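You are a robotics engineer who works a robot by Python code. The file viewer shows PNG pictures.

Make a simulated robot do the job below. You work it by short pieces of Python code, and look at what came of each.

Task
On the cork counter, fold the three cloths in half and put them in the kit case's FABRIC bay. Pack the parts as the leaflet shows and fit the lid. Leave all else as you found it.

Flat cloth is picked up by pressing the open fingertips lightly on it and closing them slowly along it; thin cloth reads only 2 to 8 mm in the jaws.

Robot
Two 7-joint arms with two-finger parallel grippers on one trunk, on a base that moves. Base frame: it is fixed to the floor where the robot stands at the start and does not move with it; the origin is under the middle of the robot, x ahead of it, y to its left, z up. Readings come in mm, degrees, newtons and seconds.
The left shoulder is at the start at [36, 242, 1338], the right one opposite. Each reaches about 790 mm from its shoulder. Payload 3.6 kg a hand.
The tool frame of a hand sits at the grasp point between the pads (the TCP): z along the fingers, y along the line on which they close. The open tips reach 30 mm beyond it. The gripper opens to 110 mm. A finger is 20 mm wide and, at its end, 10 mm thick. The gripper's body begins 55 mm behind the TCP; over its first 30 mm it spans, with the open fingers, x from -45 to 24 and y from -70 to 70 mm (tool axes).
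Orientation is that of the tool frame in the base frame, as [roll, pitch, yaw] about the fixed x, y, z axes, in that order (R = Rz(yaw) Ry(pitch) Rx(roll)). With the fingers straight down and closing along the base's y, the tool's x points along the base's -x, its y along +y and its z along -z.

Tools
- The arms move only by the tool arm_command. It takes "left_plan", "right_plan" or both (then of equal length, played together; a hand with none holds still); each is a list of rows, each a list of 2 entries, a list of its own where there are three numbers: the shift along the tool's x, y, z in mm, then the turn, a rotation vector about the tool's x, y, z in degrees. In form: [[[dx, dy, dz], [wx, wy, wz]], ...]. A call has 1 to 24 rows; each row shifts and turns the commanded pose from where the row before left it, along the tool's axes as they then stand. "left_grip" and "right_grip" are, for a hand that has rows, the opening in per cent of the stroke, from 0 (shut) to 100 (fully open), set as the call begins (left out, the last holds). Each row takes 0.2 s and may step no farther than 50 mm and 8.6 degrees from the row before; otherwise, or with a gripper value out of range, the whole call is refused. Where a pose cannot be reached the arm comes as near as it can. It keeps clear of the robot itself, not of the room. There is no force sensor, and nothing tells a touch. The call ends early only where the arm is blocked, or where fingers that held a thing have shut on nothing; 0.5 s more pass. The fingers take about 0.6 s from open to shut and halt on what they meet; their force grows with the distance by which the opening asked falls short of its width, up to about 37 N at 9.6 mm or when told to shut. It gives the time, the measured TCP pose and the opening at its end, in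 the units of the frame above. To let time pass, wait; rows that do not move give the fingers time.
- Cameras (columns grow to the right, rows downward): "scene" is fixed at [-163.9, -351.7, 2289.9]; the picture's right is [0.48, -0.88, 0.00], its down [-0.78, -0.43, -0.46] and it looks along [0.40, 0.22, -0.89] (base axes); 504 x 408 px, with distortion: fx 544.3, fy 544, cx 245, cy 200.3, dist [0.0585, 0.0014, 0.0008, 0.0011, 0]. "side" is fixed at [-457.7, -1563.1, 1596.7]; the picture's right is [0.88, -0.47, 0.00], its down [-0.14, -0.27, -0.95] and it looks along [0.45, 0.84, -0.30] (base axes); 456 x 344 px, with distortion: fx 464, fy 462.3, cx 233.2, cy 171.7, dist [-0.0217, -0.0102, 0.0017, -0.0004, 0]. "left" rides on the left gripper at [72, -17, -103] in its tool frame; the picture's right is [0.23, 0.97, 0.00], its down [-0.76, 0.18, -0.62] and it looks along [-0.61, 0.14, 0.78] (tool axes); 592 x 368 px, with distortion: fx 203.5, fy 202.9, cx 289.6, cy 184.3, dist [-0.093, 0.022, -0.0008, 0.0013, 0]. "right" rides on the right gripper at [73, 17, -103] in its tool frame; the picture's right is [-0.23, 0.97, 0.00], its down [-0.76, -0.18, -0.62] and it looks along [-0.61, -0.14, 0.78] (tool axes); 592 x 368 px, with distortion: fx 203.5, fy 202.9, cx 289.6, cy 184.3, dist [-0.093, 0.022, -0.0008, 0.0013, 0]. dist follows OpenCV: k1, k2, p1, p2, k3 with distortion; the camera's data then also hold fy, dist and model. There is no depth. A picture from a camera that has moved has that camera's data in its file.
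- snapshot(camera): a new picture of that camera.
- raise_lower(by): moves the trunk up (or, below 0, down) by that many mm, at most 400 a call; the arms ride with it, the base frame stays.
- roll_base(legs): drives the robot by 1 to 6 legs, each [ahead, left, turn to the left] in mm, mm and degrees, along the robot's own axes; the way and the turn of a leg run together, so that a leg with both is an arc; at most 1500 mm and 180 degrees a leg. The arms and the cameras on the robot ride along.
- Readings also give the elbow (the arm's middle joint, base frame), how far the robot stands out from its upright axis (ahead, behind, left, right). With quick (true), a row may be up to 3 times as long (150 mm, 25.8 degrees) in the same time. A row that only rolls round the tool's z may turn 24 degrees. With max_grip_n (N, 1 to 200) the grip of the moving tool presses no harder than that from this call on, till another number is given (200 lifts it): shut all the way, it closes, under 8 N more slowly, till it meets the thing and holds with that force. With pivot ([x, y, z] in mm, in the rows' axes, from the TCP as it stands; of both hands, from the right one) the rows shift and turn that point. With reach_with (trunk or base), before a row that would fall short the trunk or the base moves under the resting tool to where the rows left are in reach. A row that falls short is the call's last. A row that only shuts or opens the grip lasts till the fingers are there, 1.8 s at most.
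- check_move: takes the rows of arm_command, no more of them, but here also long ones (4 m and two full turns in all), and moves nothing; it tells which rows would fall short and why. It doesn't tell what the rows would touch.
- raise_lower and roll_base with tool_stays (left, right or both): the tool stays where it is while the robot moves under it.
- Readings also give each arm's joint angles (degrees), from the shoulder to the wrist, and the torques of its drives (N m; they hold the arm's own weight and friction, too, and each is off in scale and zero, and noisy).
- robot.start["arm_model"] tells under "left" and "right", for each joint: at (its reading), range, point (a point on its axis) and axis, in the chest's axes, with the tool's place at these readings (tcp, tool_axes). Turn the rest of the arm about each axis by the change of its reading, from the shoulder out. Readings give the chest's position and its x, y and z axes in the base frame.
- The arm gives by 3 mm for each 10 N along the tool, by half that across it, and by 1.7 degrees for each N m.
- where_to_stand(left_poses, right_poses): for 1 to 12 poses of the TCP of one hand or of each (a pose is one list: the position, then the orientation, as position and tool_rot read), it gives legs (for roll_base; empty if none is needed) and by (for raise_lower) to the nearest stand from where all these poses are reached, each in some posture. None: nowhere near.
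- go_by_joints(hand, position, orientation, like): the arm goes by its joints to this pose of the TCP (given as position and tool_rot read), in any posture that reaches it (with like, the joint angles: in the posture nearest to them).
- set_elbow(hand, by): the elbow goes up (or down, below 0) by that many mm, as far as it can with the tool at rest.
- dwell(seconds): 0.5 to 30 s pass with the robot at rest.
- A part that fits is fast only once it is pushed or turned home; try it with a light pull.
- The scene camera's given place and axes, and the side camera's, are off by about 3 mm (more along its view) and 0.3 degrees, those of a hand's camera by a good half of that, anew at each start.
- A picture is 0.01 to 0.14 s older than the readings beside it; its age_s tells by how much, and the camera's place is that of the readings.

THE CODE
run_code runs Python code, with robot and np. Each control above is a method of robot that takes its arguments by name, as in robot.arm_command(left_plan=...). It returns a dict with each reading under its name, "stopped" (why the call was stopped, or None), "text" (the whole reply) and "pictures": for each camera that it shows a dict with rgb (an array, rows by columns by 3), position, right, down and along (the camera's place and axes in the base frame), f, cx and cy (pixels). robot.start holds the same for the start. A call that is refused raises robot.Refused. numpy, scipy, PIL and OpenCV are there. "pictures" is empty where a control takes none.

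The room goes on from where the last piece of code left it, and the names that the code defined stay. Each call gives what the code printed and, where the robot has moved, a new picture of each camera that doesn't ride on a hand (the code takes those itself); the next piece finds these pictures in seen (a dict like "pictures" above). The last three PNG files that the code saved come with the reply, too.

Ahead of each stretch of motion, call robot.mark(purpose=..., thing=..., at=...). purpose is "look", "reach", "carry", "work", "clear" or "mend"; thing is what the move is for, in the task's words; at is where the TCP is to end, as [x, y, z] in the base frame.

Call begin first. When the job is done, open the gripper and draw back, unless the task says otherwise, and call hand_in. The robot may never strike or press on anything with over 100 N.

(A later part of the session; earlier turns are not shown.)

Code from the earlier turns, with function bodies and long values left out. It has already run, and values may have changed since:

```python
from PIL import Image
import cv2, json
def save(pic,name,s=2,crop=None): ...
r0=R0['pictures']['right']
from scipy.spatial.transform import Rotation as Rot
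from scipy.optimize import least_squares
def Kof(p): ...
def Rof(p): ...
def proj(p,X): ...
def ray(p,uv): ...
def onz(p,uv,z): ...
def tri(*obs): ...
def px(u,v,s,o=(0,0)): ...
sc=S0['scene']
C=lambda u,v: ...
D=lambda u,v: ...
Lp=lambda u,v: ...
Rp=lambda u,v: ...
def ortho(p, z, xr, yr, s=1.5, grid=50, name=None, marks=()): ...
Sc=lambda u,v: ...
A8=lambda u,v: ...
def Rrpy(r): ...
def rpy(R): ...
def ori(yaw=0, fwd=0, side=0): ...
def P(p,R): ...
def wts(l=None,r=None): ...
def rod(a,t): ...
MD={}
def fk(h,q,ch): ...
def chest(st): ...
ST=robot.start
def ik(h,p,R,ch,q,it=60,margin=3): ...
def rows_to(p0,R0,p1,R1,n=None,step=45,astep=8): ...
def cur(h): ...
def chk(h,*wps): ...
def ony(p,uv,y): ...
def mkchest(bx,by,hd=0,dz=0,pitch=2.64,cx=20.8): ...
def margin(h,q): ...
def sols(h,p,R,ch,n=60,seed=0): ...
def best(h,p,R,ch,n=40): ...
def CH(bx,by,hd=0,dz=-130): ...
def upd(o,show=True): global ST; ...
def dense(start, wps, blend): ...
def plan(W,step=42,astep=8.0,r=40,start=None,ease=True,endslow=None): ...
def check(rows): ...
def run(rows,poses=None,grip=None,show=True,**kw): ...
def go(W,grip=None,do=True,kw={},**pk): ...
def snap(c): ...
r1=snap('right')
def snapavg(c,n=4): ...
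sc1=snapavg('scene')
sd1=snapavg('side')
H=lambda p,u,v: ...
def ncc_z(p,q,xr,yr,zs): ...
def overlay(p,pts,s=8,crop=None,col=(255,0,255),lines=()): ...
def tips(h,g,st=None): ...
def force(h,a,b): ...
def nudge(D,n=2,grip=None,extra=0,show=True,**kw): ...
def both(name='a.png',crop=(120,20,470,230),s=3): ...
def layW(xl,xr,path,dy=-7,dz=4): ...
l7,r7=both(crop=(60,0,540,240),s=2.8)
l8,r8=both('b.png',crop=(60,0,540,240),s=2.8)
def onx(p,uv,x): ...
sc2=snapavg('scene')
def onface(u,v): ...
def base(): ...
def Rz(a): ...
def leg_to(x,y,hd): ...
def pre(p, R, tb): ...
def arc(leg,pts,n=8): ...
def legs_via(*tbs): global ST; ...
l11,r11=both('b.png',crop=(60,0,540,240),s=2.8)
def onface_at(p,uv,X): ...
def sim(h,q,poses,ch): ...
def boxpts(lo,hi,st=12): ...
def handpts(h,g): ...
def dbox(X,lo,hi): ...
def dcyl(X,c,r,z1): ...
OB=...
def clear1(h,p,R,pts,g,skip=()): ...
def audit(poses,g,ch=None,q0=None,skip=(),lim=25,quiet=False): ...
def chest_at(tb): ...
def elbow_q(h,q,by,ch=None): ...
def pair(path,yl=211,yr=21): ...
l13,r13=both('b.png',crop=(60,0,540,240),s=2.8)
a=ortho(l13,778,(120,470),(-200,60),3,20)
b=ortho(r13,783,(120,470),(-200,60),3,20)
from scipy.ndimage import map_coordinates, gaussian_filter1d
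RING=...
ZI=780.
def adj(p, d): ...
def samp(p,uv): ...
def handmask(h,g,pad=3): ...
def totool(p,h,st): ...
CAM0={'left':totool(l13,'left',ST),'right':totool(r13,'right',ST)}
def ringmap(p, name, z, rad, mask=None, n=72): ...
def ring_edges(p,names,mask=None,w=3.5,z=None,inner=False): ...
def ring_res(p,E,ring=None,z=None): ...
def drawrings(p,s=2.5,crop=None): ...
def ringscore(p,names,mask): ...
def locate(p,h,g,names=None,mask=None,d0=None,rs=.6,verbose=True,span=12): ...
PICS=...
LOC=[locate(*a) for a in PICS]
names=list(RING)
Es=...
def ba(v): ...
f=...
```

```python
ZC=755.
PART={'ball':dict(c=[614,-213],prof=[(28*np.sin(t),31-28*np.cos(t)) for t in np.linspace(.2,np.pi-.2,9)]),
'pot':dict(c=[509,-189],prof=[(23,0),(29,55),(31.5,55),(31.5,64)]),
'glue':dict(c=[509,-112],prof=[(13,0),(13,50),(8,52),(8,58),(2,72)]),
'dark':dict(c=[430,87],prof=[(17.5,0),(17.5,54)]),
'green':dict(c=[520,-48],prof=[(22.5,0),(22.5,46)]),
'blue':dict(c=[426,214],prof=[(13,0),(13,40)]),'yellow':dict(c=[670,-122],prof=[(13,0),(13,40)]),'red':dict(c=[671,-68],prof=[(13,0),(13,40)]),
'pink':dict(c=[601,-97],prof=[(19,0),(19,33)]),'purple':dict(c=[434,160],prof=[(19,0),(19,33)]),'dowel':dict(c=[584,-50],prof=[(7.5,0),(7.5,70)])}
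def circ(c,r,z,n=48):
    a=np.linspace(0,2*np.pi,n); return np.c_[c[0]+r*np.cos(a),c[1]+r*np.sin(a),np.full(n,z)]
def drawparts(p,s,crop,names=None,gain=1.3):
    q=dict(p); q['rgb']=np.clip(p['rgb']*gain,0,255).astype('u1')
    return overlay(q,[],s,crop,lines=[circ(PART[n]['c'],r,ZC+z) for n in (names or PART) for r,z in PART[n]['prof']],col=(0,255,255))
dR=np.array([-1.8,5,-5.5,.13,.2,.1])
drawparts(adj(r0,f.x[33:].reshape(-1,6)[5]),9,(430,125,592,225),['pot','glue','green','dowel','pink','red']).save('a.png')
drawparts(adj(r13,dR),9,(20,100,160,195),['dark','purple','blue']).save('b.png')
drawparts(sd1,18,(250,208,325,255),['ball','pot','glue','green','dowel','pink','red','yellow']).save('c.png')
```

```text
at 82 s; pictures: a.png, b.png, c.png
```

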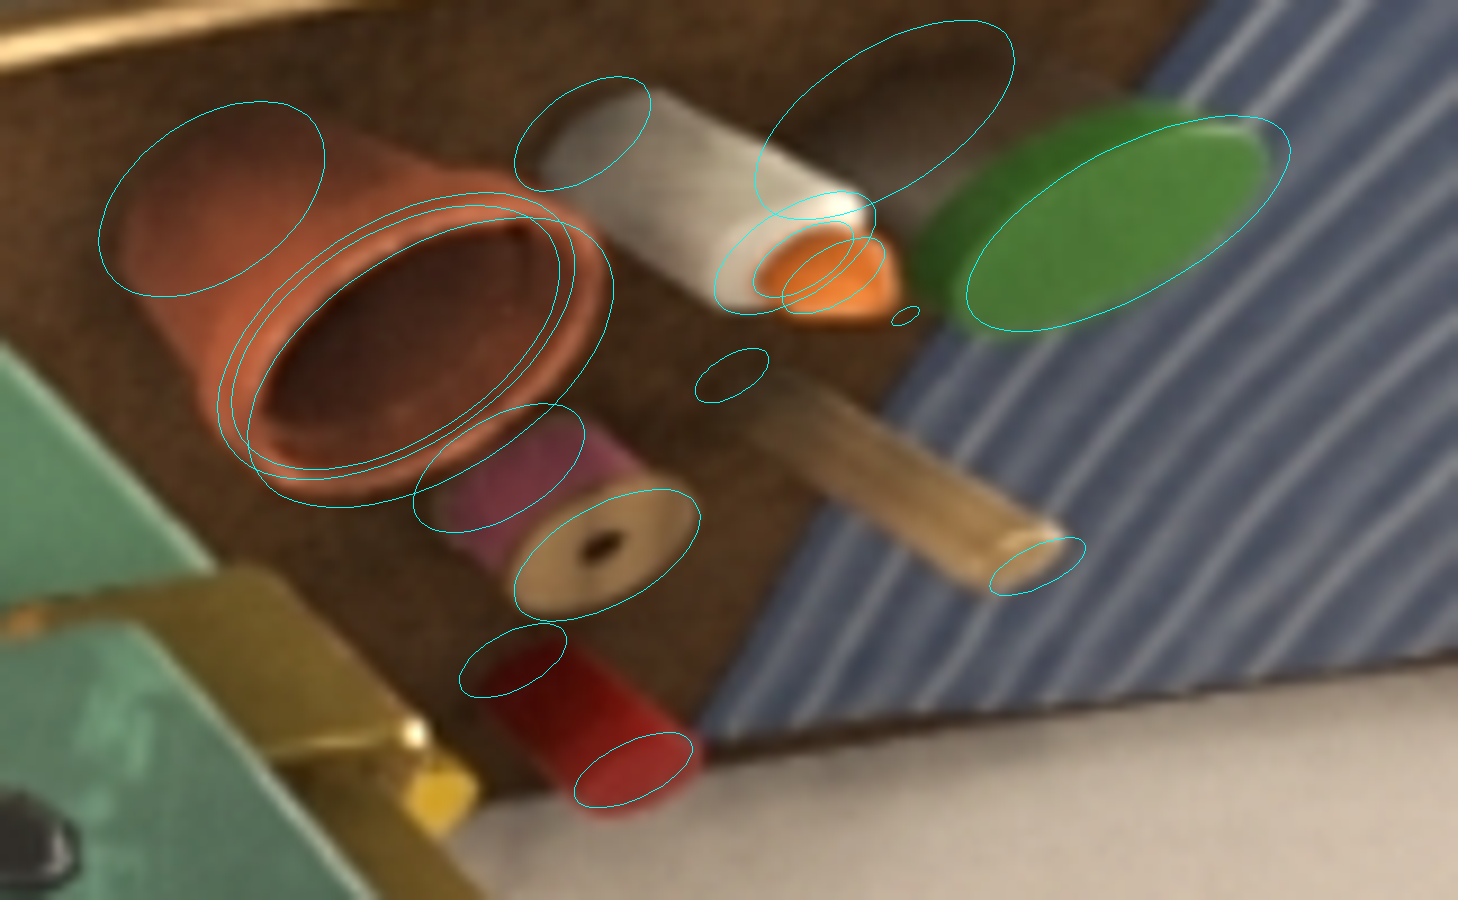

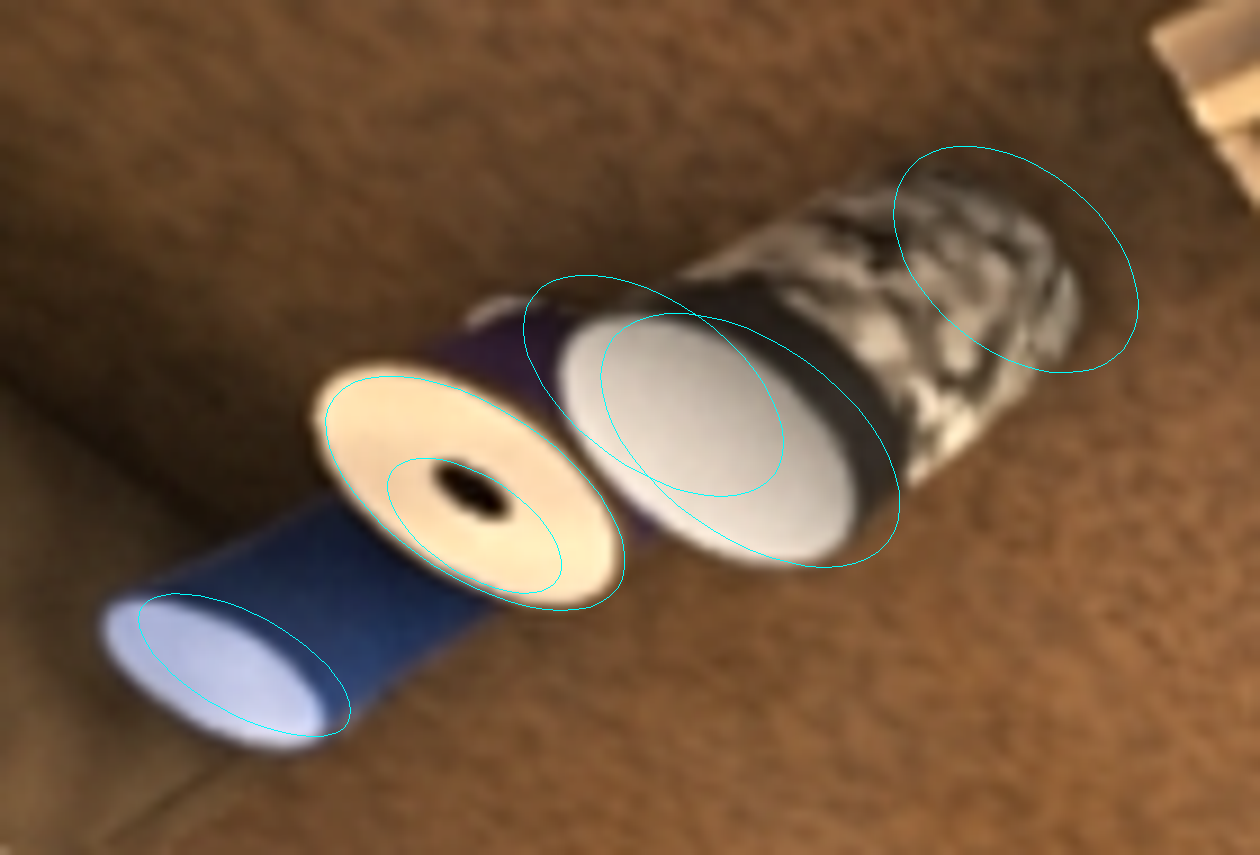

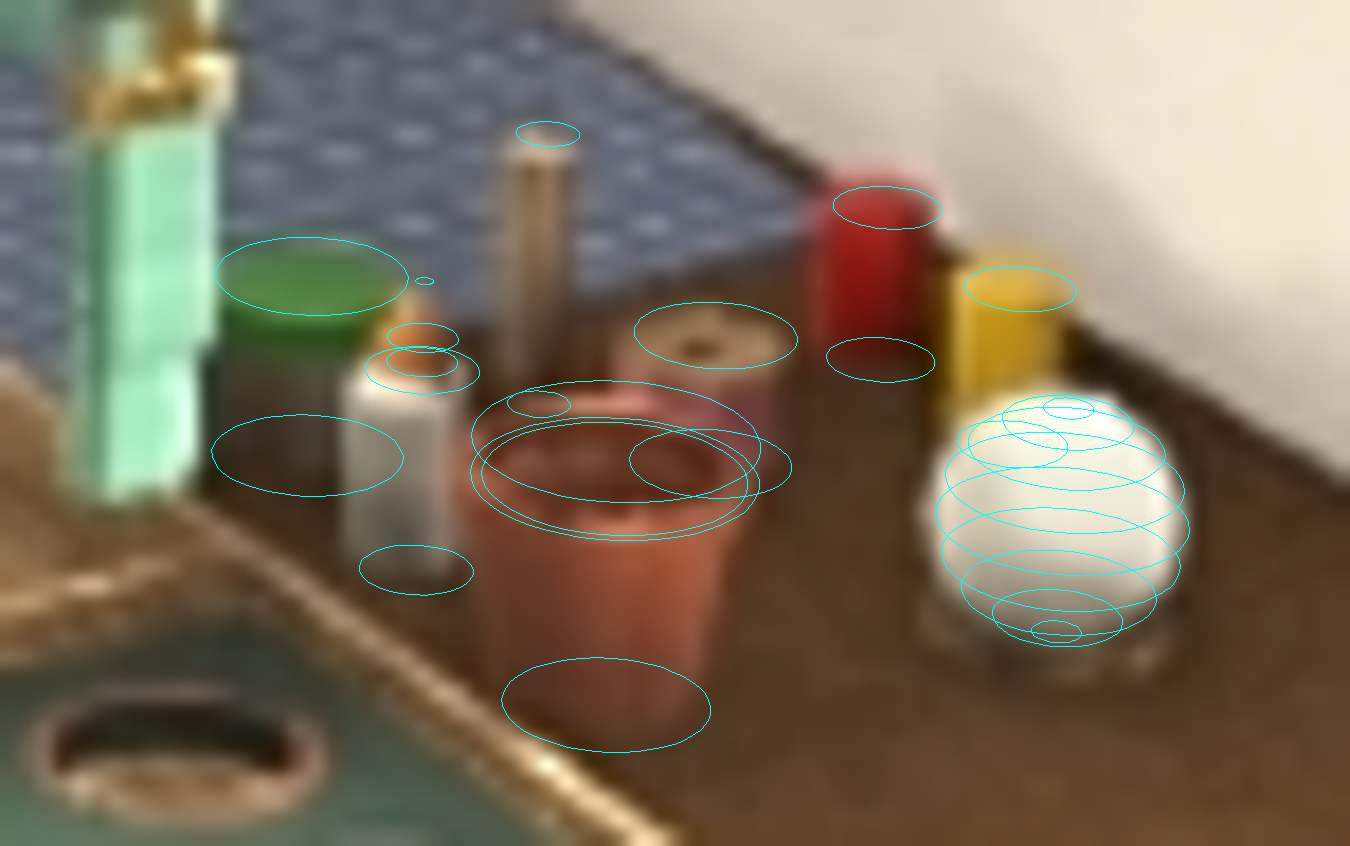

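```python
ZC=757.
DIM={'ball':(28,57,26),'pot':(31,60,42),'glue':(13,69,30),'dark':(17.5,55,34),'green':(22.5,44,27),'blue':(13,42,25),'yellow':(13,42,25),'red':(13,42,25),'purple':(19.5,32,14),'dowel':(7.5,67,42),'pink':(19.5,32,14)} # radius, height, tip height over its bottom
ORDER=['ball','pot','glue','dark','green','blue','yellow','red','pink','dowel','purple']
def orit(yaw,tilt): return Rz(yaw)@ori(0,tilt)   # tilt>0: fingers point away from the camera's side
def setOB(done):
    for n in DIM:
        r,H,_=DIM[n]
        if n in done: OB[n]=('c',tuple(RING[n][:2]),r,(781 if n in('pink','purple') else 762)+H)
        else: OB[n]=('c',tuple(PART[n]['c']),r,ZC+H)
    OB['cloth']=('b',(160,-147,700),(435,7,792))
def handclear(p,R,g,skip):
    S=handpts('right',g); X=np.vstack([p+v@R.T for v in S.values()]); Wr=p+np.outer([-120,-155,-190],R[:,2]); best=(1e9,'')
    for k,o in OB.items():
        if k in skip: continue
        fn=(lambda X:dbox(X,o[1],o[2])) if o[0]=='b' else (lambda X:dcyl(X,o[1],o[2],o[3]))
        d=min(fn(X).min(),fn(Wr).min()-45)
        if d<best[0]: best=(d,k)
    return best
def tcp_for(n,c,zb,R): return np.array([c[0],c[1],zb+DIM[n][2]+7])-23*R[:,2]
for i,n in enumerate(ORDER):
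    setOB(ORDER[:i]); r=DIM[n][0]
    for tilt in ((0,15) if n in('red','yellow') else (0,)):
        a=[];b=[]
        for yaw in range(0,360,20):
            R=orit(yaw,tilt)
            a.append(min(30,handclear(tcp_for(n,PART[n]['c'],ZC,R),R,2*r+14,[n])[0]))
            b.append(min(30,handclear(tcp_for(n,RING[n],781 if n in('pink','purple') else 762,R),R,2*r+8,[n,'insert']+(['peg1'] if n=='pink' else ['peg2'] if n=='purple' else []))[0]))
        print(f'{n:7s}{tilt:3d} pick ',' '.join(f'{v:4.0f}' for v in a)); print('           place',' '.join(f'{v:4.0f}' for v in b))
print('           yaw  ',' '.join(f'{v:4d}' for v in range(0,360,20)))
```

```text
ball     0 pick    30   30   26   19   23   24   27   30   17   13    6   11   23   23   24   19   26   30
           place    2    1    5    8    7    7    8    5    1    2    1    5    8    7    7    8    5    1
pot      0 pick     7    9   17   10    8    8   10   17    9    7    9   17   10    8    8   10   17    9
           place    5    6   15   12   12   12   12   15    6    5    6   15   12   12   12   12   15    6
glue     0 pick     3    6   17   18   17   17   18    6    3    3    6   17   18   17   17   18    6    3
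           place    1   -1    1    6   11   12    6    1   -1    1   -1    1    6   11   12    6    1   -1
dark     0 pick    19   18   25   30   30   30   30   22   18   19   18   25   30   30   30   30   22   18
           place   -0   -1   11   14   13   18   18   11   -1   -0   -1   11   14   13   18   18   11   -1
green    0 pick    30   30   27   14    7    7   17   27   30   30   30   27   14    7    7   17   27   30
           place   -4   -3    4   -1   -2   -3    6    4   -3   -4   -3    4   -1   -2   -3    6    4   -3
blue     0 pick    -4   -5   -1   10   21   18    7   -1   -5   -4   -5   -1   10   21   18    7   -1   -5
           place    6    4    6   11   14   13   11    6    4    6    4    6   11   14   13   11    6    4
yellow   0 pick     2  -13  -30  -37  -32  -29  -29  -23  -39  -43  -50  -45  -29  -29  -32  -37  -30  -13
           place    6    5   13    9   10    8   14   13    5    6    5   13    9   10    8   14   13    5
yellow  15 pick     2    4  -11  -24  -27  -35  -46  -52  -74  -80  -86  -73  -46  -35  -27  -24  -11    0
           place    6    4   10   11   10    7    8   10    4    6    7   11    6   10    9   16   15    7
red      0 pick    -1  -14  -31  -38  -33  -30  -30  -24  -40  -44  -51  -46  -30  -30  -33  -38  -31  -14
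           place    6    5    8    5    4    3    7    8    5    6    5    8    5    4    3    7    8    5
red     15 pick    30    9  -12  -25  -28  -36  -47  -53  -75  -81  -86  -74  -47  -36  -28  -25  -12    9
           place    6    4    7    7    4    3    4    7    4    6    7    9    3    4    4    9    9    6
pink     0 pick    -0   -3   -0   15   26   30   30   26   15   -0   -3   -0   15   26   30   30   26   15
           place    5    5    6    5    4    4    5    6    5    5    5    6    5    4    4    5    6    5
dowel    0 pick    30   30   30   30   30   30   30   30   30   30   30   30   30   30   30   30   30   30
           place    9    8   11   19   19   19   19   11    8    9    8   11   19   19   19   19   11    8
purple   0 pick    30   30   30   30   30   30   30   30   30   30   30   30   30   30   30   30   30   30
           place    2    2    2    5    4    4    5    2    2    2    2    2    5    4    4    5    2    2
           yaw      0   20   40   60   80  100  120  140  160  180  200  220  240  260  280  300  320  340
at 82 s; pictures: none, as the robot has not moved
```

```python
YAW={'ball':(300,290,0),'pot':(318,310,0),'glue':(295,280,0),'dark':(290,290,0),'green':(330,308,0),'blue':(270,275,0),'yellow':(360,310,18),'red':(360,312,18),'pink':(295,300,0),'dowel':(300,290,0),'purple':(280,270,0)}
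def zb_place(n): return 781 if n in('pink','purple') else 762
def keyposes(n):
    yp,yq,t=YAW[n]; Rp_,Rq=orit(yp,t),orit(yq,t); a=tcp_for(n,PART[n]['c'],ZC,Rp_); b=tcp_for(n,RING[n],zb_place(n),Rq); up=np.array([0,0,1.])
    return [(a+up*45,Rp_),(a,Rp_),(a+up*45,Rp_),(b+up*70,Rq),(b,Rq),(b+up*70,Rq)]
def trial(tb,dz=0):
    ch=chest_at(tb); ch=(ch[0]+[0,0,dz],ch[1]); b=base(); M=Rz(tb[2]-b[2]); p,R=cur('right'); st=(M@(p-[b[0],b[1],0])+[tb[0],tb[1],0],M@R); q=np.array(ST['right_joint angles']); r=MD['right']['rng']
    print('stand',tb)
    for n in ORDER:
        rows,poses=plan({'right':keyposes(n)},start={'right':st},step=60,astep=15,r=0,ease=False); s=sim('right',q,poses['right'],ch); Q=np.array([x[0] for x in s])
        print(f'  {n:7s} err {max(x[1] for x in s):5.1f} margins',np.minimum(Q-r[:,0],r[:,1]-Q).min(0).round().astype(int).tolist(),'end',Q[-1].round().astype(int).tolist(),'elz',round(min(x[2][3][2] for x in s)),round(max(x[2][3][2] for x in s)))
        q=Q[-1]; st=poses['right'][-1]
trial((15,200,20)); trial((15,150,15))
```

```text
stand (15, 200, 20)
  ball    err   0.2 margins [67, 26, 18, 33, 39, 76, 47] end [97, 121, -115, 111, -122, 79, -120] elz 1166 1196
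  pot     err   0.1 margins [68, 29, 18, 18, 33, 79, 46] end [99, 118, -115, 126, -130, 85, -123] elz 1183 1194
  glue    err   0.2 margins [58, 10, 13, 23, 31, 78, 52] end [101, 137, -116, 118, -128, 84, -120] elz 1151 1201
  dark    err   0.3 margins [50, 10, 1, 5, 18, 72, 51] end [103, 137, -118, 128, -134, 88, -121] elz 1146 1227
  green   err   0.3 margins [48, 12, 1, 7, 15, 69, 43] end [108, 135, -125, 137, -144, 93, -129] elz 1125 1224
  blue    err  10.3 margins [51, 2, 1, 1, 14, 67, 57] end [93, 145, -118, 124, -125, 74, -115] elz 1134 1215
  yellow  err  13.5 margins [64, 1, 7, 1, 1, 90, 22] end [85, 146, -130, 143, -163, 61, -109] elz 1180 1243
  red     err  39.4 margins [61, 1, 7, 1, 1, 87, 33] end [94, 146, -136, 143, -163, 65, -116] elz 1182 1229
  pink    err  19.2 margins [46, 1, 1, 1, 1, 73, 53] end [73, 146, -127, 143, -132, 52, -113] elz 1147 1292
  dowel   err  17.7 margins [53, 1, 11, 1, 22, 72, 56] end [63, 146, -121, 139, -123, 42, -105] elz 1158 1333
  purple  err  35.4 margins [52, 1, 1, 1, 13, 67, 69] end [68, 146, -121, 127, -110, 44, -103] elz 1125 1316
stand (15, 150, 15)
  ball    err   0.2 margins [67, 36, 15, 26, 36, 77, 55] end [102, 111, -120, 118, -128, 82, -107] elz 1166 1198
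  pot     err   0.1 margins [61, 44, 12, 14, 30, 76, 57] end [109, 103, -125, 130, -134, 88, -110] elz 1182 1200
  glue    err   0.3 margins [52, 18, 8, 17, 23, 72, 62] end [108, 129, -122, 127, -137, 91, -110] elz 1134 1214
  dark    err   0.3 margins [50, 21, 1, 4, 18, 69, 64] end [109, 126, -125, 135, -141, 93, -108] elz 1137 1233
  green   err   0.3 margins [47, 30, 1, 2, 15, 73, 64] end [104, 114, -129, 142, -144, 86, -105] elz 1146 1236
  blue    err  13.4 margins [54, 8, 1, 1, 15, 73, 68] end [99, 139, -121, 134, -137, 83, -104] elz 1146 1215
  yellow  err  55.9 margins [52, 10, 1, 1, 1, 81, 31] end [100, 137, -136, 143, -163, 75, -115] elz 1133 1245
  red     err  67.5 margins [57, 28, 1, 1, 1, 68, 4] end [85, 111, -132, 143, -163, 70, -88] elz 1042 1254
  pink    err  52.4 margins [46, 1, 1, 1, 1, 52, 38] end [102, 146, -133, 143, -140, 85, -128] elz 1080 1207
  dowel   err 215.7 margins [1, 1, 1, 1, 1, 29, 26] end [87, 146, -123, 143, -132, 72, -115] elz 964 1236
  purple  err  48.6 margins [53, 1, 1, 1, 16, 62, 52] end [82, 146, -121, 139, -130, 65, -96] elz 1121 1259
at 82 s; pictures: none, as the robot has not moved
```

```python
import time
YAW['ball']=(325,295,10)
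SEQ={}
def seqposes():
    st=(np.array([480,-150,900.]),orit(300,0))
    for n in ORDER:
        rows,poses=plan({'right':keyposes(n)},start={'right':st},step=90,astep=25,r=0,ease=False); SEQ[n]=poses['right']; st=SEQ[n][-1]
seqposes()
def CH2(tb,dz):
    return mkchest(tb[0],tb[1],tb[2],-129+dz,7.3-dz*.036,47-dz*.21)
def trial2(tb,dz,qs,names=ORDER,v=False):
    ch=CH2(tb,dz); r=MD['right']['rng']; q=np.array(qs,float); res=[]
    for n in names:
        s=sim('right',q,SEQ[n],ch); Q=np.array([x[0] for x in s]); q=Q[-1]; e=max(x[1] for x in s); m=np.minimum(Q-r[:,0],r[:,1]-Q).min(0)
        res.append(-e if e>1 else m.min())
        if v: print(f'  {n:7s} err {e:5.1f} margins',m.round().astype(int).tolist(),'end',Q[-1].round().astype(int).tolist(),'elz',round(min(x[2][3][2] for x in s)),round(max(x[2][3][2] for x in s)))
    return np.round(res).astype(int)
t0=time.time()
for tb in [(20,240,0),(20,180,0),(20,240,-8),(20,120,0),(-20,240,8)]:
  for dz in (0,50):
    for nm,qs in (('A',[70,20,-85,60,-135,85,-100]),('B',[60,20,-70,60,95,-95,110])):
        print(tb,dz,nm,trial2(tb,dz,qs))
print(time.time()-t0)
```

```text
(20, 240, 0) 0 A [ 17  31  34  17  19   3  -4 -19   2   7   1]
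(20, 240, 0) 0 B [ 38  32  36   1  12 -33   1 -10   2   1 -24]
(20, 240, 0) 50 A [  9  30  35  15  25   2 -15 -25   6  14   1]
(20, 240, 0) 50 B [30 38 43  5 25  1 12  7  1  1  1]
(20, 180, 0) 0 A [ 26  25  26  14  12   2 -20 -39 -31  -4 -18]
(20, 180, 0) 0 B [  29   25   26    1    1  -38  -13  -37  -31  -56 -158]
(20, 180, 0) 50 A [ 23  32  31  13  19   1 -26 -36   1   1   1]
(20, 180, 0) 50 B [37 32 33  1 19  1  6  1 -7  1 -1]
(20, 240, -8) 0 A [  7  27  34  19  23  10 -28 -12   4  10   1]
(20, 240, -8) 0 B [ 30  38  41   1  23 -19   1   1   1   1 -12]
(20, 240, -8) 50 A [ -14   17   14    7    1    1  -39  -23 -248 -223 -451]
(20, 240, -8) 50 B [ -18   45   48   10   31    1  -22 -243 -228 -202 -447]
(20, 120, 0) 0 A [ 19  20  17  10   7   3 -38 -50 -56 -37 -36]
(20, 120, 0) 0 B [  23   20   17   -8    1  -46  -97 -119 -100  -82 -202]
(20, 120, 0) 50 A [ 18  26  24  13  15   1 -36 -38 -23  -8  -3]
(20, 120, 0) 50 B [ 30  27  24  -1   4 -17   1 -10 -23  -8  -7]
(-20, 240, 8) 0 A [ 13  29  37  19  21   1 -10 -14   4  10   5]
(-20, 240, 8) 0 B [ 41  35  37   1  21 -30   1   1   4   1 -20]
(-20, 240, 8) 50 A [  1  31  37  29  28  21 -30 -20  11  14  10]
(-20, 240, 8) 50 B [  16   41   46    7   24    1 -222 -249 -229 -209 -223]
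6.7911787033081055
at 82 s; pictures: none, as the robot has not moved
```

```python
trial2((18,240,0),20,[70,20,-85,60,-135,85,-100],v=True)
ch=CH2((18,240,0),20)
for n in ('yellow','red'):
  for t in (14,20):
    R=orit(360,t); print(n,t,'pick',best('right',tcp_for(n,PART[n]['c'],ZC,R),R,ch,16))
    for y in (310,360,400):
        R=orit(y,t); print('   place',y,best('right',tcp_for(n,RING[n],762,R)+[0,0,30],R,ch,24))
```

```text
ball    err   0.3 margins [95, 61, 57, 41, 33, 82, 14] end [67, 86, -88, 103, -130, 74, -112] elz 1126 1205
  pot     err   0.2 margins [97, 64, 59, 34, 37, 79, 31] end [70, 83, -86, 110, -125, 83, -125] elz 1153 1199
  glue    err   0.2 margins [99, 50, 57, 39, 34, 77, 58] end [60, 97, -86, 105, -113, 68, -110] elz 1137 1237
  dark    err   0.3 margins [103, 50, 59, 22, 16, 63, 64] end [59, 97, -84, 115, -120, 70, -108] elz 1098 1235
  green   err   0.3 margins [102, 55, 64, 21, 28, 73, 36] end [53, 92, -79, 123, -128, 73, -114] elz 1106 1221
  blue    err   0.3 margins [99, 39, 67, 14, 2, 51, 74] end [35, 107, -75, 114, -106, 50, -98] elz 1049 1288
  yellow  err   8.6 margins [54, 33, 1, 9, 1, 80, 1] end [100, 114, -132, 135, -161, 74, -113] elz 1098 1242
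  red     err  21.1 margins [56, 45, 1, 3, 1, 83, 4] end [45, 101, -88, 141, -163, 69, -89] elz 1161 1253
  pink    err   0.1 margins [98, 35, 60, 4, 8, 70, 45] end [34, 112, -82, 140, -136, 50, -88] elz 1094 1308
  dowel   err   0.3 margins [82, 28, 73, 10, 14, 58, 46] end [16, 119, -71, 132, -117, 32, -87] elz 1092 1353
  purple  err   0.2 margins [82, 31, 67, 6, 1, 51, 82] end [24, 116, -78, 120, -101, 33, -90] elz 1030 1338
yellow 14 pick m23 q[64, 3, 43, 25, -8, -76, -1] el[354, -40, 1080] | m7 q[61, 9, 12, 25, 157, 79, 143] el[347, -58, 1074]
   place 310 m16 q[51, 100, -98, 128, 53, -55, 118] el[59, -314, 1245] | m16 q[1, -6, 54, 128, 133, 133, 127] el[66, 8, 915]
   place 360 m21 q[41, 104, -92, 123, 54, -30, 54] el[52, -311, 1269] | m21 q[36, 104, -88, 123, -143, 29, -139] el[57, -311, 1272]
   place 400 m28 q[57, 105, -103, 116, 91, -32, -22] el[37, -310, 1256] | m28 q[-24, 114, -44, 116, 50, 1, 18] el[154, -294, 1313]
yellow 20 pick m39 q[69, 32, -83, 41, 90, -56, 28] el[331, -141, 1103] | m5 q[52, 8, 13, 41, 159, 80, 141] el[319, -52, 1032]
   place 310 m14 q[27, 99, -80, 130, 39, -57, 135] el[77, -314, 1251] | m14 q[-6, -7, 51, 130, 145, 120, 141] el[29, 12, 919]
   place 360 m20 q[46, 106, -100, 124, 33, -24, 68] el[41, -310, 1269] | m12 q[-52, 41, 37, 124, -146, 71, 160] el[-99, -220, 1091]
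   place 400 m30 q[53, 106, -102, 114, 105, -22, -42] el[35, -310, 1263] | m30 q[-17, 111, -51, 114, 46, 8, 15] el[134, -300, 1306]
red 14 pick m32 q[58, 13, -21, 34, 47, -82, 24] el[337, -60, 1057] | m10 q[57, 4, 9, 34, 154, 84, 147] el[338, -29, 1053]
   place 310 m9 q[-3, 97, -47, 135, 48, -63, 137] el[102, -314, 1239] | m9 q[-3, -14, 48, 135, 130, 131, 132] el[50, 54, 921]
   place 360 m12 q[41, 101, -92, 132, 44, -41, 72] el[62, -313, 1252] | m12 q[-53, 133, -28, 132, 141, 39, -37] el[266, -240, 1309]
   place 400 m18 q[30, 102, -80, 126, 67, -29, 7] el[70, -312, 1265] | m18 q[-48, 48, 31, 126, -142, 82, 123] el[-67, -243, 1093]
red 20 pick m45 q[71, 29, -87, 47, 87, -57, 39] el[339, -127, 1105] | m8 q[49, 4, 8, 47, 156, 83, 147] el[313, -26, 1020]
   place 310 m7 q[49, 93, -101, 137, 41, -73, 142] el[85, -314, 1215] | m7 q[-12, -12, 41, 137, 141, 117, 149] el[4, 46, 928]
   place 360 m12 q[41, 102, -97, 132, 24, -37, 85] el[57, -313, 1255] | m12 q[-44, 120, -32, 132, 144, 41, -53] el[205, -280, 1299]
   place 400 m20 q[28, 104, -83, 124, 65, -16, 1] el[67, -311, 1271] | m20 q[-22, 111, -45, 124, 144, 9, -82] el[144, -299, 1302]
at 82 s; pictures: none, as the robot has not moved
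```

```python
YAW={'ball':(150,115,-10),'pot':(138,130,0),'glue':(115,100,0),'dark':(110,110,0),'green':(150,128,0),'blue':(90,95,0),'yellow':(180,222,-25),'red':(180,222,-25),'pink':(115,120,0),'dowel':(120,110,0),'purple':(100,90,0)}
def seqposes():
    st=(np.array([480,-100,900.]),orit(175,0))
    for n in ORDER:
        rows,poses=plan({'right':keyposes(n)},start={'right':st},step=90,astep=25,r=0,ease=False); SEQ[n]=poses['right']; st=SEQ[n][-1]
seqposes()
for tb,dz in (((18,235,0),0),((18,235,0),30),((0,235,5),0)):
    print(tb,dz); trial2(tb,dz,[88,22,-100,90,-126,91,47],v=True)
for i,n in enumerate(ORDER):
    setOB(ORDER[:i]); r=DIM[n][0]; K=keyposes(n)
    print(n,handclear(*K[1],2*r+14,[n]),handclear(*K[4],2*r+8,[n,'insert']+(['peg1'] if n=='pink' else ['peg2'] if n=='purple' else [])))
setOB([])
```

```text
(18, 235, 0) 0
  ball    err   0.2 margins [82, 59, 41, 38, 33, 84, 98] end [85, 88, -102, 106, -131, 78, 67] elz 1131 1194
  pot     err   0.2 margins [82, 63, 42, 31, 40, 80, 111] end [88, 84, -102, 113, -124, 84, 56] elz 1164 1192
  glue    err   0.2 margins [83, 47, 37, 36, 41, 82, 93] end [85, 100, -104, 108, -118, 77, 68] elz 1155 1207
  dark    err   0.3 margins [81, 48, 33, 19, 29, 74, 52] end [89, 99, -107, 118, -124, 80, 68] elz 1134 1202
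  green   err   0.3 margins [79, 52, 30, 18, 34, 84, 101] end [91, 95, -112, 126, -129, 80, 64] elz 1145 1197
  blue    err   0.3 margins [79, 36, 27, 11, 24, 70, 24] end [88, 111, -110, 117, -121, 74, 72] elz 1112 1212
  yellow  err   0.3 margins [80, 27, 19, 24, 34, 92, 101] end [85, 120, -115, 120, -91, 45, -68] elz 1135 1224
  red     err   0.3 margins [77, 28, 17, 14, 33, 113, 123] end [84, 119, -117, 130, -105, 41, -49] elz 1133 1225
  pink    err   0.3 margins [67, 26, 11, 1, 18, 79, 86] end [95, 121, -122, 143, -141, 82, 63] elz 1130 1198
  dowel   err   0.1 margins [50, 17, 11, 7, 19, 67, 83] end [109, 130, -122, 135, -140, 95, 50] elz 1134 1220
  purple  err   0.1 margins [51, 18, 1, 3, 17, 67, 21] end [108, 129, -120, 123, -135, 91, 61] elz 1139 1221
(18, 235, 0) 30
  ball    err   0.2 margins [87, 62, 42, 40, 34, 88, 95] end [79, 85, -102, 102, -130, 72, 70] elz 1141 1216
  pot     err   0.2 margins [87, 66, 42, 35, 41, 86, 110] end [83, 81, -103, 109, -123, 78, 58] elz 1179 1214
  glue    err   0.2 margins [89, 51, 38, 39, 42, 86, 92] end [78, 96, -104, 104, -116, 69, 71] elz 1169 1233
  dark    err   0.2 margins [88, 52, 35, 23, 27, 77, 53] end [82, 95, -107, 114, -123, 72, 72] elz 1144 1230
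  green   err   0.3 margins [87, 56, 33, 22, 34, 88, 97] end [83, 91, -110, 122, -129, 73, 68] elz 1154 1223
  blue    err   0.3 margins [88, 38, 31, 15, 21, 71, 27] end [77, 106, -108, 113, -118, 64, 78] elz 1117 1248
  yellow  err   0.2 margins [90, 34, 18, 28, 33, 99, 96] end [75, 113, -116, 116, -83, 33, -68] elz 1139 1261
  red     err   0.3 margins [91, 36, 25, 18, 31, 113, 131] end [68, 111, -113, 126, -103, 26, -41] elz 1131 1269
  pink    err   0.3 margins [87, 35, 21, 5, 18, 88, 83] end [77, 112, -116, 139, -140, 66, 78] elz 1125 1256
  dowel   err   0.3 margins [83, 29, 19, 11, 26, 85, 85] end [82, 118, -115, 131, -130, 68, 69] elz 1173 1256
  purple  err   0.2 margins [76, 28, 16, 7, 20, 84, 30] end [89, 119, -118, 120, -125, 69, 75] elz 1128 1240
(0, 235, 5) 0
  ball    err   0.2 margins [83, 53, 39, 38, 35, 85, 97] end [84, 94, -103, 106, -129, 76, 67] elz 1135 1200
  pot     err   0.2 margins [82, 57, 41, 32, 42, 81, 111] end [88, 90, -102, 112, -122, 83, 55] elz 1168 1197
  glue    err   0.2 margins [83, 42, 33, 36, 43, 83, 93] end [86, 105, -105, 107, -116, 75, 67] elz 1162 1212
  dark    err   0.3 margins [80, 42, 30, 19, 31, 77, 50] end [90, 105, -109, 117, -123, 79, 67] elz 1143 1205
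  green   err   0.3 margins [77, 46, 27, 19, 35, 85, 101] end [92, 101, -113, 125, -129, 79, 62] elz 1152 1199
  blue    err   0.3 margins [77, 31, 23, 11, 26, 75, 21] end [90, 116, -112, 116, -121, 74, 70] elz 1127 1211
  yellow  err   0.3 margins [76, 22, 17, 25, 35, 92, 101] end [86, 125, -117, 119, -89, 46, -71] elz 1144 1225
  red     err   0.2 margins [74, 23, 15, 15, 34, 116, 120] end [84, 124, -118, 129, -102, 40, -52] elz 1142 1230
  pink    err   0.2 margins [63, 19, 10, 2, 17, 77, 87] end [97, 128, -122, 142, -141, 83, 60] elz 1137 1200
  dowel   err   0.1 margins [44, 10, 2, 7, 17, 63, 83] end [111, 137, -120, 134, -142, 99, 45] elz 1118 1229
  purple  err   0.3 margins [49, 14, 1, 3, 14, 62, 20] end [105, 133, -117, 122, -133, 89, 61] elz 1124 1225
ball (np.float64(39.81628500872438), 'yellow') (np.float64(6.8733672550935125), 'wF')
pot (np.float64(15.646426696722493), 'wF') (np.float64(14.005210085728748), 'wF')
glue (np.float64(17.554538097607775), 'wF') (np.float64(11.637588533371066), 'ball')
dark (np.float64(37.787675655326645), 'purple') (np.float64(16.579858587038373), 'pot')
green (np.float64(32.84435713963182), 'wF') (np.float64(7.770779065080603), 'div')
blue (np.float64(25.0), 'lid') (np.float64(13.249488750539296), 'glue')
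yellow (np.float64(2.0205684398631463), 'red') (np.float64(7.987323438586971), 'blue')
red (np.float64(8.898902255627036), 'wall') (np.float64(7.334743262879477), 'div')
pink (np.float64(32.0), 'dowel') (np.float64(5.026969212995643), 'wN')
dowel (np.float64(42.0), 'shelf') (np.float64(18.601736786280973), 'wN')
purple (np.float64(52.12116291139961), 'lid') (np.float64(5.415703964941216), 'wN')
at 82 s; pictures: none, as the robot has not moved
```

```python
OFF=np.array([-1.8,5,-5.5])   # true minus told, right hand
tb=(15,235,0)
K=keyposes('ball'); hv=(K[1][0]-OFF+[0,0,62],K[1][1]); print(hv[0])
W={'left':[pre((315,485,930),ori(-20),tb)],'right':[pre(*hv,tb)]}
rows,poses=plan(W); audit(poses,74,lim=30)
robot.mark(purpose='reach',thing='ball',at=(K[1][0]-OFF).round().tolist())
if check(rows):
    run(rows,poses,{'left':50,'right':76})
    o=upd(robot.roll_base(legs=[leg_to(*tb)]))
    rb=snapavg('right'); drawparts(adj(rb,dR),3,(60,0,540,260),['ball','pot','pink','yellow','red','glue']).save('a.png')
```

```text
[ 612.34117414 -216.00304596  880.15057832]
left n 10 err 0.0 margins [87, 42, 48, 2, 60, 60, 38] end q [80, 68, -94, 142, 101, -100, 86] el [107, 486, 1165] | []
right n 10 err 0.1 margins [81, 49, 46, 53, 38, 74, 125] end q [85, 47, -97, 57, -117, 76, 21] el [195, -486, 1156] | []
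check 10 rows: every row is in reach
t 84.3 stopped: None base [-96.0, -31.1, -0.3] chest [-49.7, -34.6, 1210.1]
  left [204.2, 217.2, 929.8] [-179.9, 0.2, 159.8] gap 50.0 q [80, 69, -94, 142, 101, -100, 86] el [105, 487, 1165]
  right [498.2, -485.3, 879.2] [179.8, -9.8, -30.2] gap 76.2 q [85, 47, -96, 57, -118, 77, 21] el [194, -487, 1154]
t 86.6 stopped: None base [16.1, 239.4, 0.1] chest [62.9, 238.8, 1209.9]
  left [316.2, 492.0, 929.6] [-179.8, -0.2, 160.1] gap 50.0 q [80, 68, -94, 142, 102, -100, 86] el [216, 760, 1165]
  right [612.7, -209.0, 879.5] [179.7, -9.9, -30.0] gap 76.2 q [85, 47, -96, 57, -118, 77, 21] el [309, -213, 1154]
at 87 s; pictures: scene, side, a.png
```

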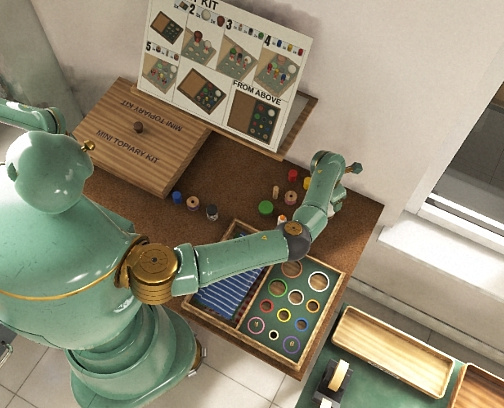

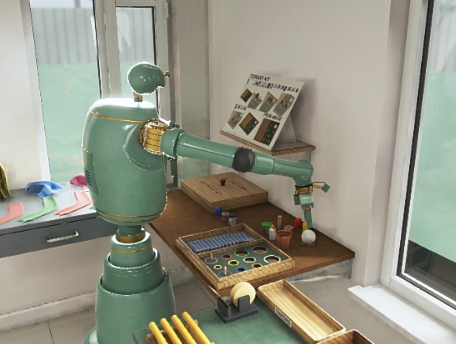

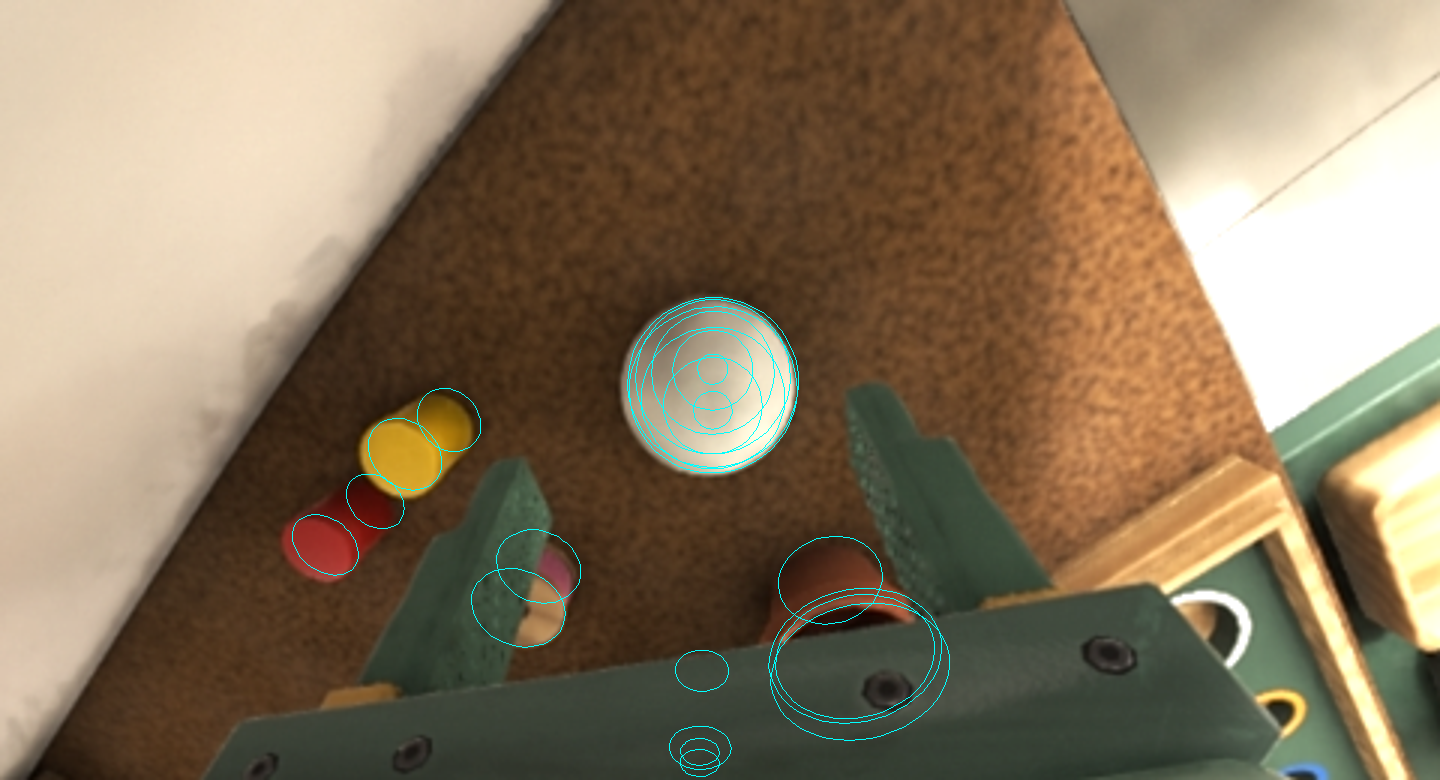

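```python
def edgefit(p,curve,v0,mask=None,ws=(5,3,2),prior=None,sign=None,thr=4,f_scale=.3):
    # curve(v) -> list of 3D polylines
    v=np.array(v0,float); img=p['rgb'].astype('f4')
    def pts(v):
        U=[];N=[]
        for L in curve(v):
            u=proj(p,L); t=np.gradient(u,axis=0); t/=np.linalg.norm(t,axis=1)[:,None]+1e-9; U.append(u);N.append(np.c_[t[:,1],-t[:,0]])
        return np.vstack(U),np.vstack(N)
    for w in ws:
        U,N=pts(v); s=np.arange(-w-1,w+1.01,.25); Q=U[:,None]+N[:,None]*s[None,:,None]
        I=samp(p,Q.reshape(-1,2)).reshape(len(U),len(s),3); g=np.linalg.norm(gaussian_filter1d(I,2.5,axis=1,order=1),axis=2)*4
        j=np.argmax(g[:,3:-3],1)+3; ii=np.arange(len(U)); ok=(g[ii,j]>thr)&(j>3)&(j<len(s)-4)&(U[:,0]>2)&(U[:,1]>2)&(U[:,0]<img.shape[1]-3)&(U[:,1]<img.shape[0]-3)
        o=.5*(g[ii,j-1]-g[ii,j+1])/(g[ii,j-1]-2*g[ii,j]+g[ii,j+1]-1e-9); T=U+N*(s[j]+.25*np.clip(o,-1,1))[:,None]
        if mask is not None: ok&=mask[np.clip(U[:,1].round().astype(int),0,img.shape[0]-1),np.clip(U[:,0].round().astype(int),0,img.shape[1]-1)]==0
        def res(v):
            U2,_=pts(v); r=((U2-T)*N).sum(1)[ok]
            return np.r_[r,prior(v)] if prior else r
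        v=least_squares(res,v,loss='cauchy',f_scale=f_scale).x
    r=((pts(v)[0]-T)*N).sum(1)[ok]
    return v,int(ok.sum()),round(float(np.sqrt(np.median(r**2))),2)
def sph(p,c,R,n=72):
    d=np.array(c)-p['position']; D=np.linalg.norm(d); d/=D; a=np.cross(d,[1,0.1,0]); a/=np.linalg.norm(a); b=np.cross(d,a); t=np.linspace(0,2*np.pi,n)[:,None]
    return np.array(c)-d*R*R/D+R*np.sqrt(1-R*R/D/D)*(np.cos(t)*a+np.sin(t)*b)
print(edgefit(sc2,lambda v:[sph(sc2,[v[0],v[1],787],v[2])],[614,-213,28],ws=(2,1.5)))
pb=adj(rb,dR); v,n,e=edgefit(pb,lambda v:[sph(pb,v,28)],[614,-213,787],handmask('right',76)); print(v,n,e)
for nm in('yellow','red'): print(nm,edgefit(pb,lambda v:[circ(v[:2],v[2],799)],PART[nm]['c']+[13.5],handmask('right',76)))
```

```text
(array([ 614.82955187, -213.14636952,   27.8627051 ]), 72, 0.07)
[ 615.07889057 -211.40112101  788.97853433] 72 0.08
yellow (array([ 670.32257581, -120.01773378,   13.73263507]), 45, 0.11)
red (array([672.25098521, -65.35103471,  13.62561223]), 48, 0.1)
at 87 s; pictures: none, as the robot has not moved
```

```python
R=orit(150,-10); cb=v.copy(); t=cb-24.5*R[:,2]-OFF
go({'right':[(t,R)]},step=25,endslow=[.5,.25])
p=snapavg('right',2); pb=adj(p,dR); print(edgefit(pb,lambda v:[sph(pb,v,28)],cb,handmask('right',76)))
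o=nudge({'right':(0,0,0)},n=1,grip={'right':0},max_grip_n=14)
p=snapavg('right',2); pt=dict(CAM0['right']); pt['rgb']=p['rgb']; print(edgefit(pt,lambda v:[sph(pt,v,28)],[0,0,24],handmask('right',ST['right_finger_gap'])))
save(p,'a.png',3,(120,20,470,230))
```

```text
check 5 rows: every row is in reach
t 87.9 stopped: None base [15.9, 239.0, 0.0] chest [62.4, 237.9, 1210.1]
  left [315.9, 491.4, 929.9] [-179.8, -0.2, 160.1] gap 50.0 q [81, 68, -94, 142, 102, -100, 86] el [216, 760, 1165]
  right [613.3, -215.0, 818.3] [179.7, -9.9, -30.0] gap 76.2 q [77, 42, -94, 46, -115, 69, 18] el [318, -189, 1118]
(array([ 615.60925129, -211.38460029,  788.92913053]), 72, 0.08)
right moved [ 0.1 -0.1  0.1] at [613.4, -215.1, 818.4] [-180.0, -9.9, -30.1] gap 54.4 dF [ 2.6  0.5 -1.3]
(array([ 0.60908206, -0.34188543, 24.45065818]), 46, 0.08)
at 90 s; pictures: scene, side, a.png
```

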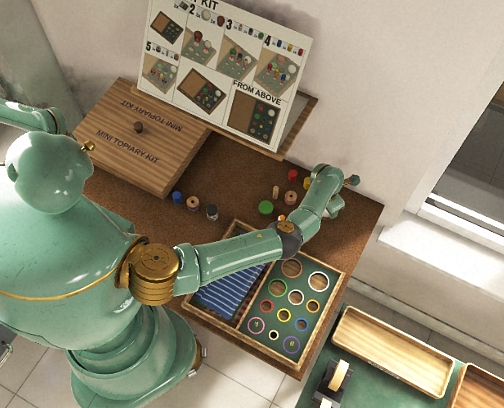

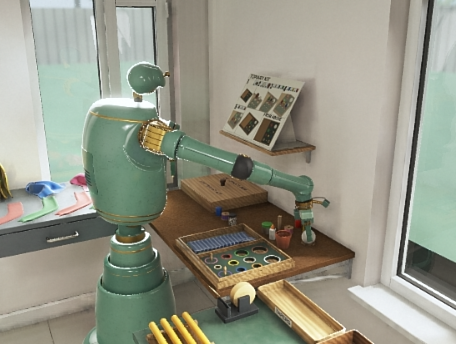

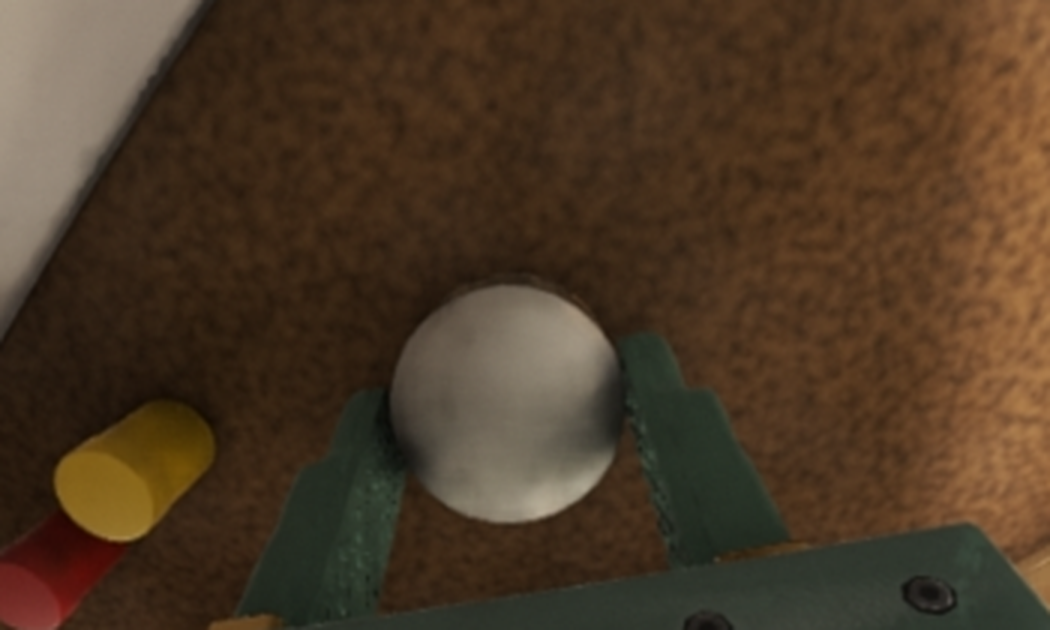

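```python
def tool2world(pc,f,h='right'):
    # where a point f (tool frame, as the camera sees it) is, for the located camera pc
    c=CAM0[h]; return pc['position']+Rof(pc).T@(Rof(c)@(np.array(f,float)-c['position']))
def heldmask(fs,r,h='right'):
    m=np.zeros((368,592),'u1'); P=np.vstack([np.array(f)+r*np.array([[np.cos(a)*np.cos(b),np.sin(a)*np.cos(b),np.sin(b)] for a in np.linspace(0,6.28,16) for b in np.linspace(-1.5,1.5,7)]) for f in fs])
    cv2.fillConvexPoly(m,cv2.convexHull(proj(CAM0[h],P).astype('i4')),1); return m
def carry(n,f,R,zh,zup,step=40,via=None):
    p0,R0=cur('right'); tgt=np.array([*RING[n][:2],zh])-R@np.array(f)-OFF
    up=np.r_[p0[:2],zup]; W=[(up,R0)]+(via or [])+[(np.r_[tgt[:2],max(zup,tgt[2]+1)],R),(tgt,R)]
    rows,poses=plan({'right':W},step=step,r=30,endslow=[.5,.25])
    audit({'right':[(p+OFF,R) for p,R in poses['right']]},ST['right_finger_gap'],skip=[n],lim=12)
    if check(rows): return run(rows,poses)
fb=np.array([.6,-.3,24.5])
robot.mark(purpose='carry',thing='ball',at=[395,-299,819])
carry('ball',fb,orit(115,-10),826,885)
p=snapavg('right',3); d,E=locate(p,'right',55,mask=heldmask([fb],31),d0=dR); pc=adj(p,d)
print(tool2world(pc,fb),RING['ball']); drawrings(pc,2.5).save('a.png')
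```

```text
right n 10 err 0.1 margins [86, 61, 46, 40, 34, 87, 101] end q [77, 85, -101, 102, -130, 70, 71] el [132, -312, 1184] | []
check 10 rows: every row is in reach
t 93.1 stopped: None base [15.9, 239.0, 0.0] chest [62.3, 237.9, 1210.1]
  left [315.8, 491.3, 929.9] [-179.8, -0.2, 160.1] gap 50.0 q [80, 68, -94, 142, 102, -100, 86] el [216, 760, 1165]
  right [391.6, -291.5, 855.3] [-179.9, -10.1, -64.7] gap 54.4 q [75, 86, -97, 102, -130, 71, 69] el [129, -313, 1184]
locate [-1.78  3.9  -3.39 -0.29  0.14  0.06] n 172 ['ball', 'blue', 'glue', 'purple'] rms 0.09
[ 392.62929445 -291.83340036  827.31410192] [np.float64(391.3860200450991), np.float64(-290.41339654618497), np.float64(30.554501386743514)]
at 93 s; pictures: scene, side, a.png
```

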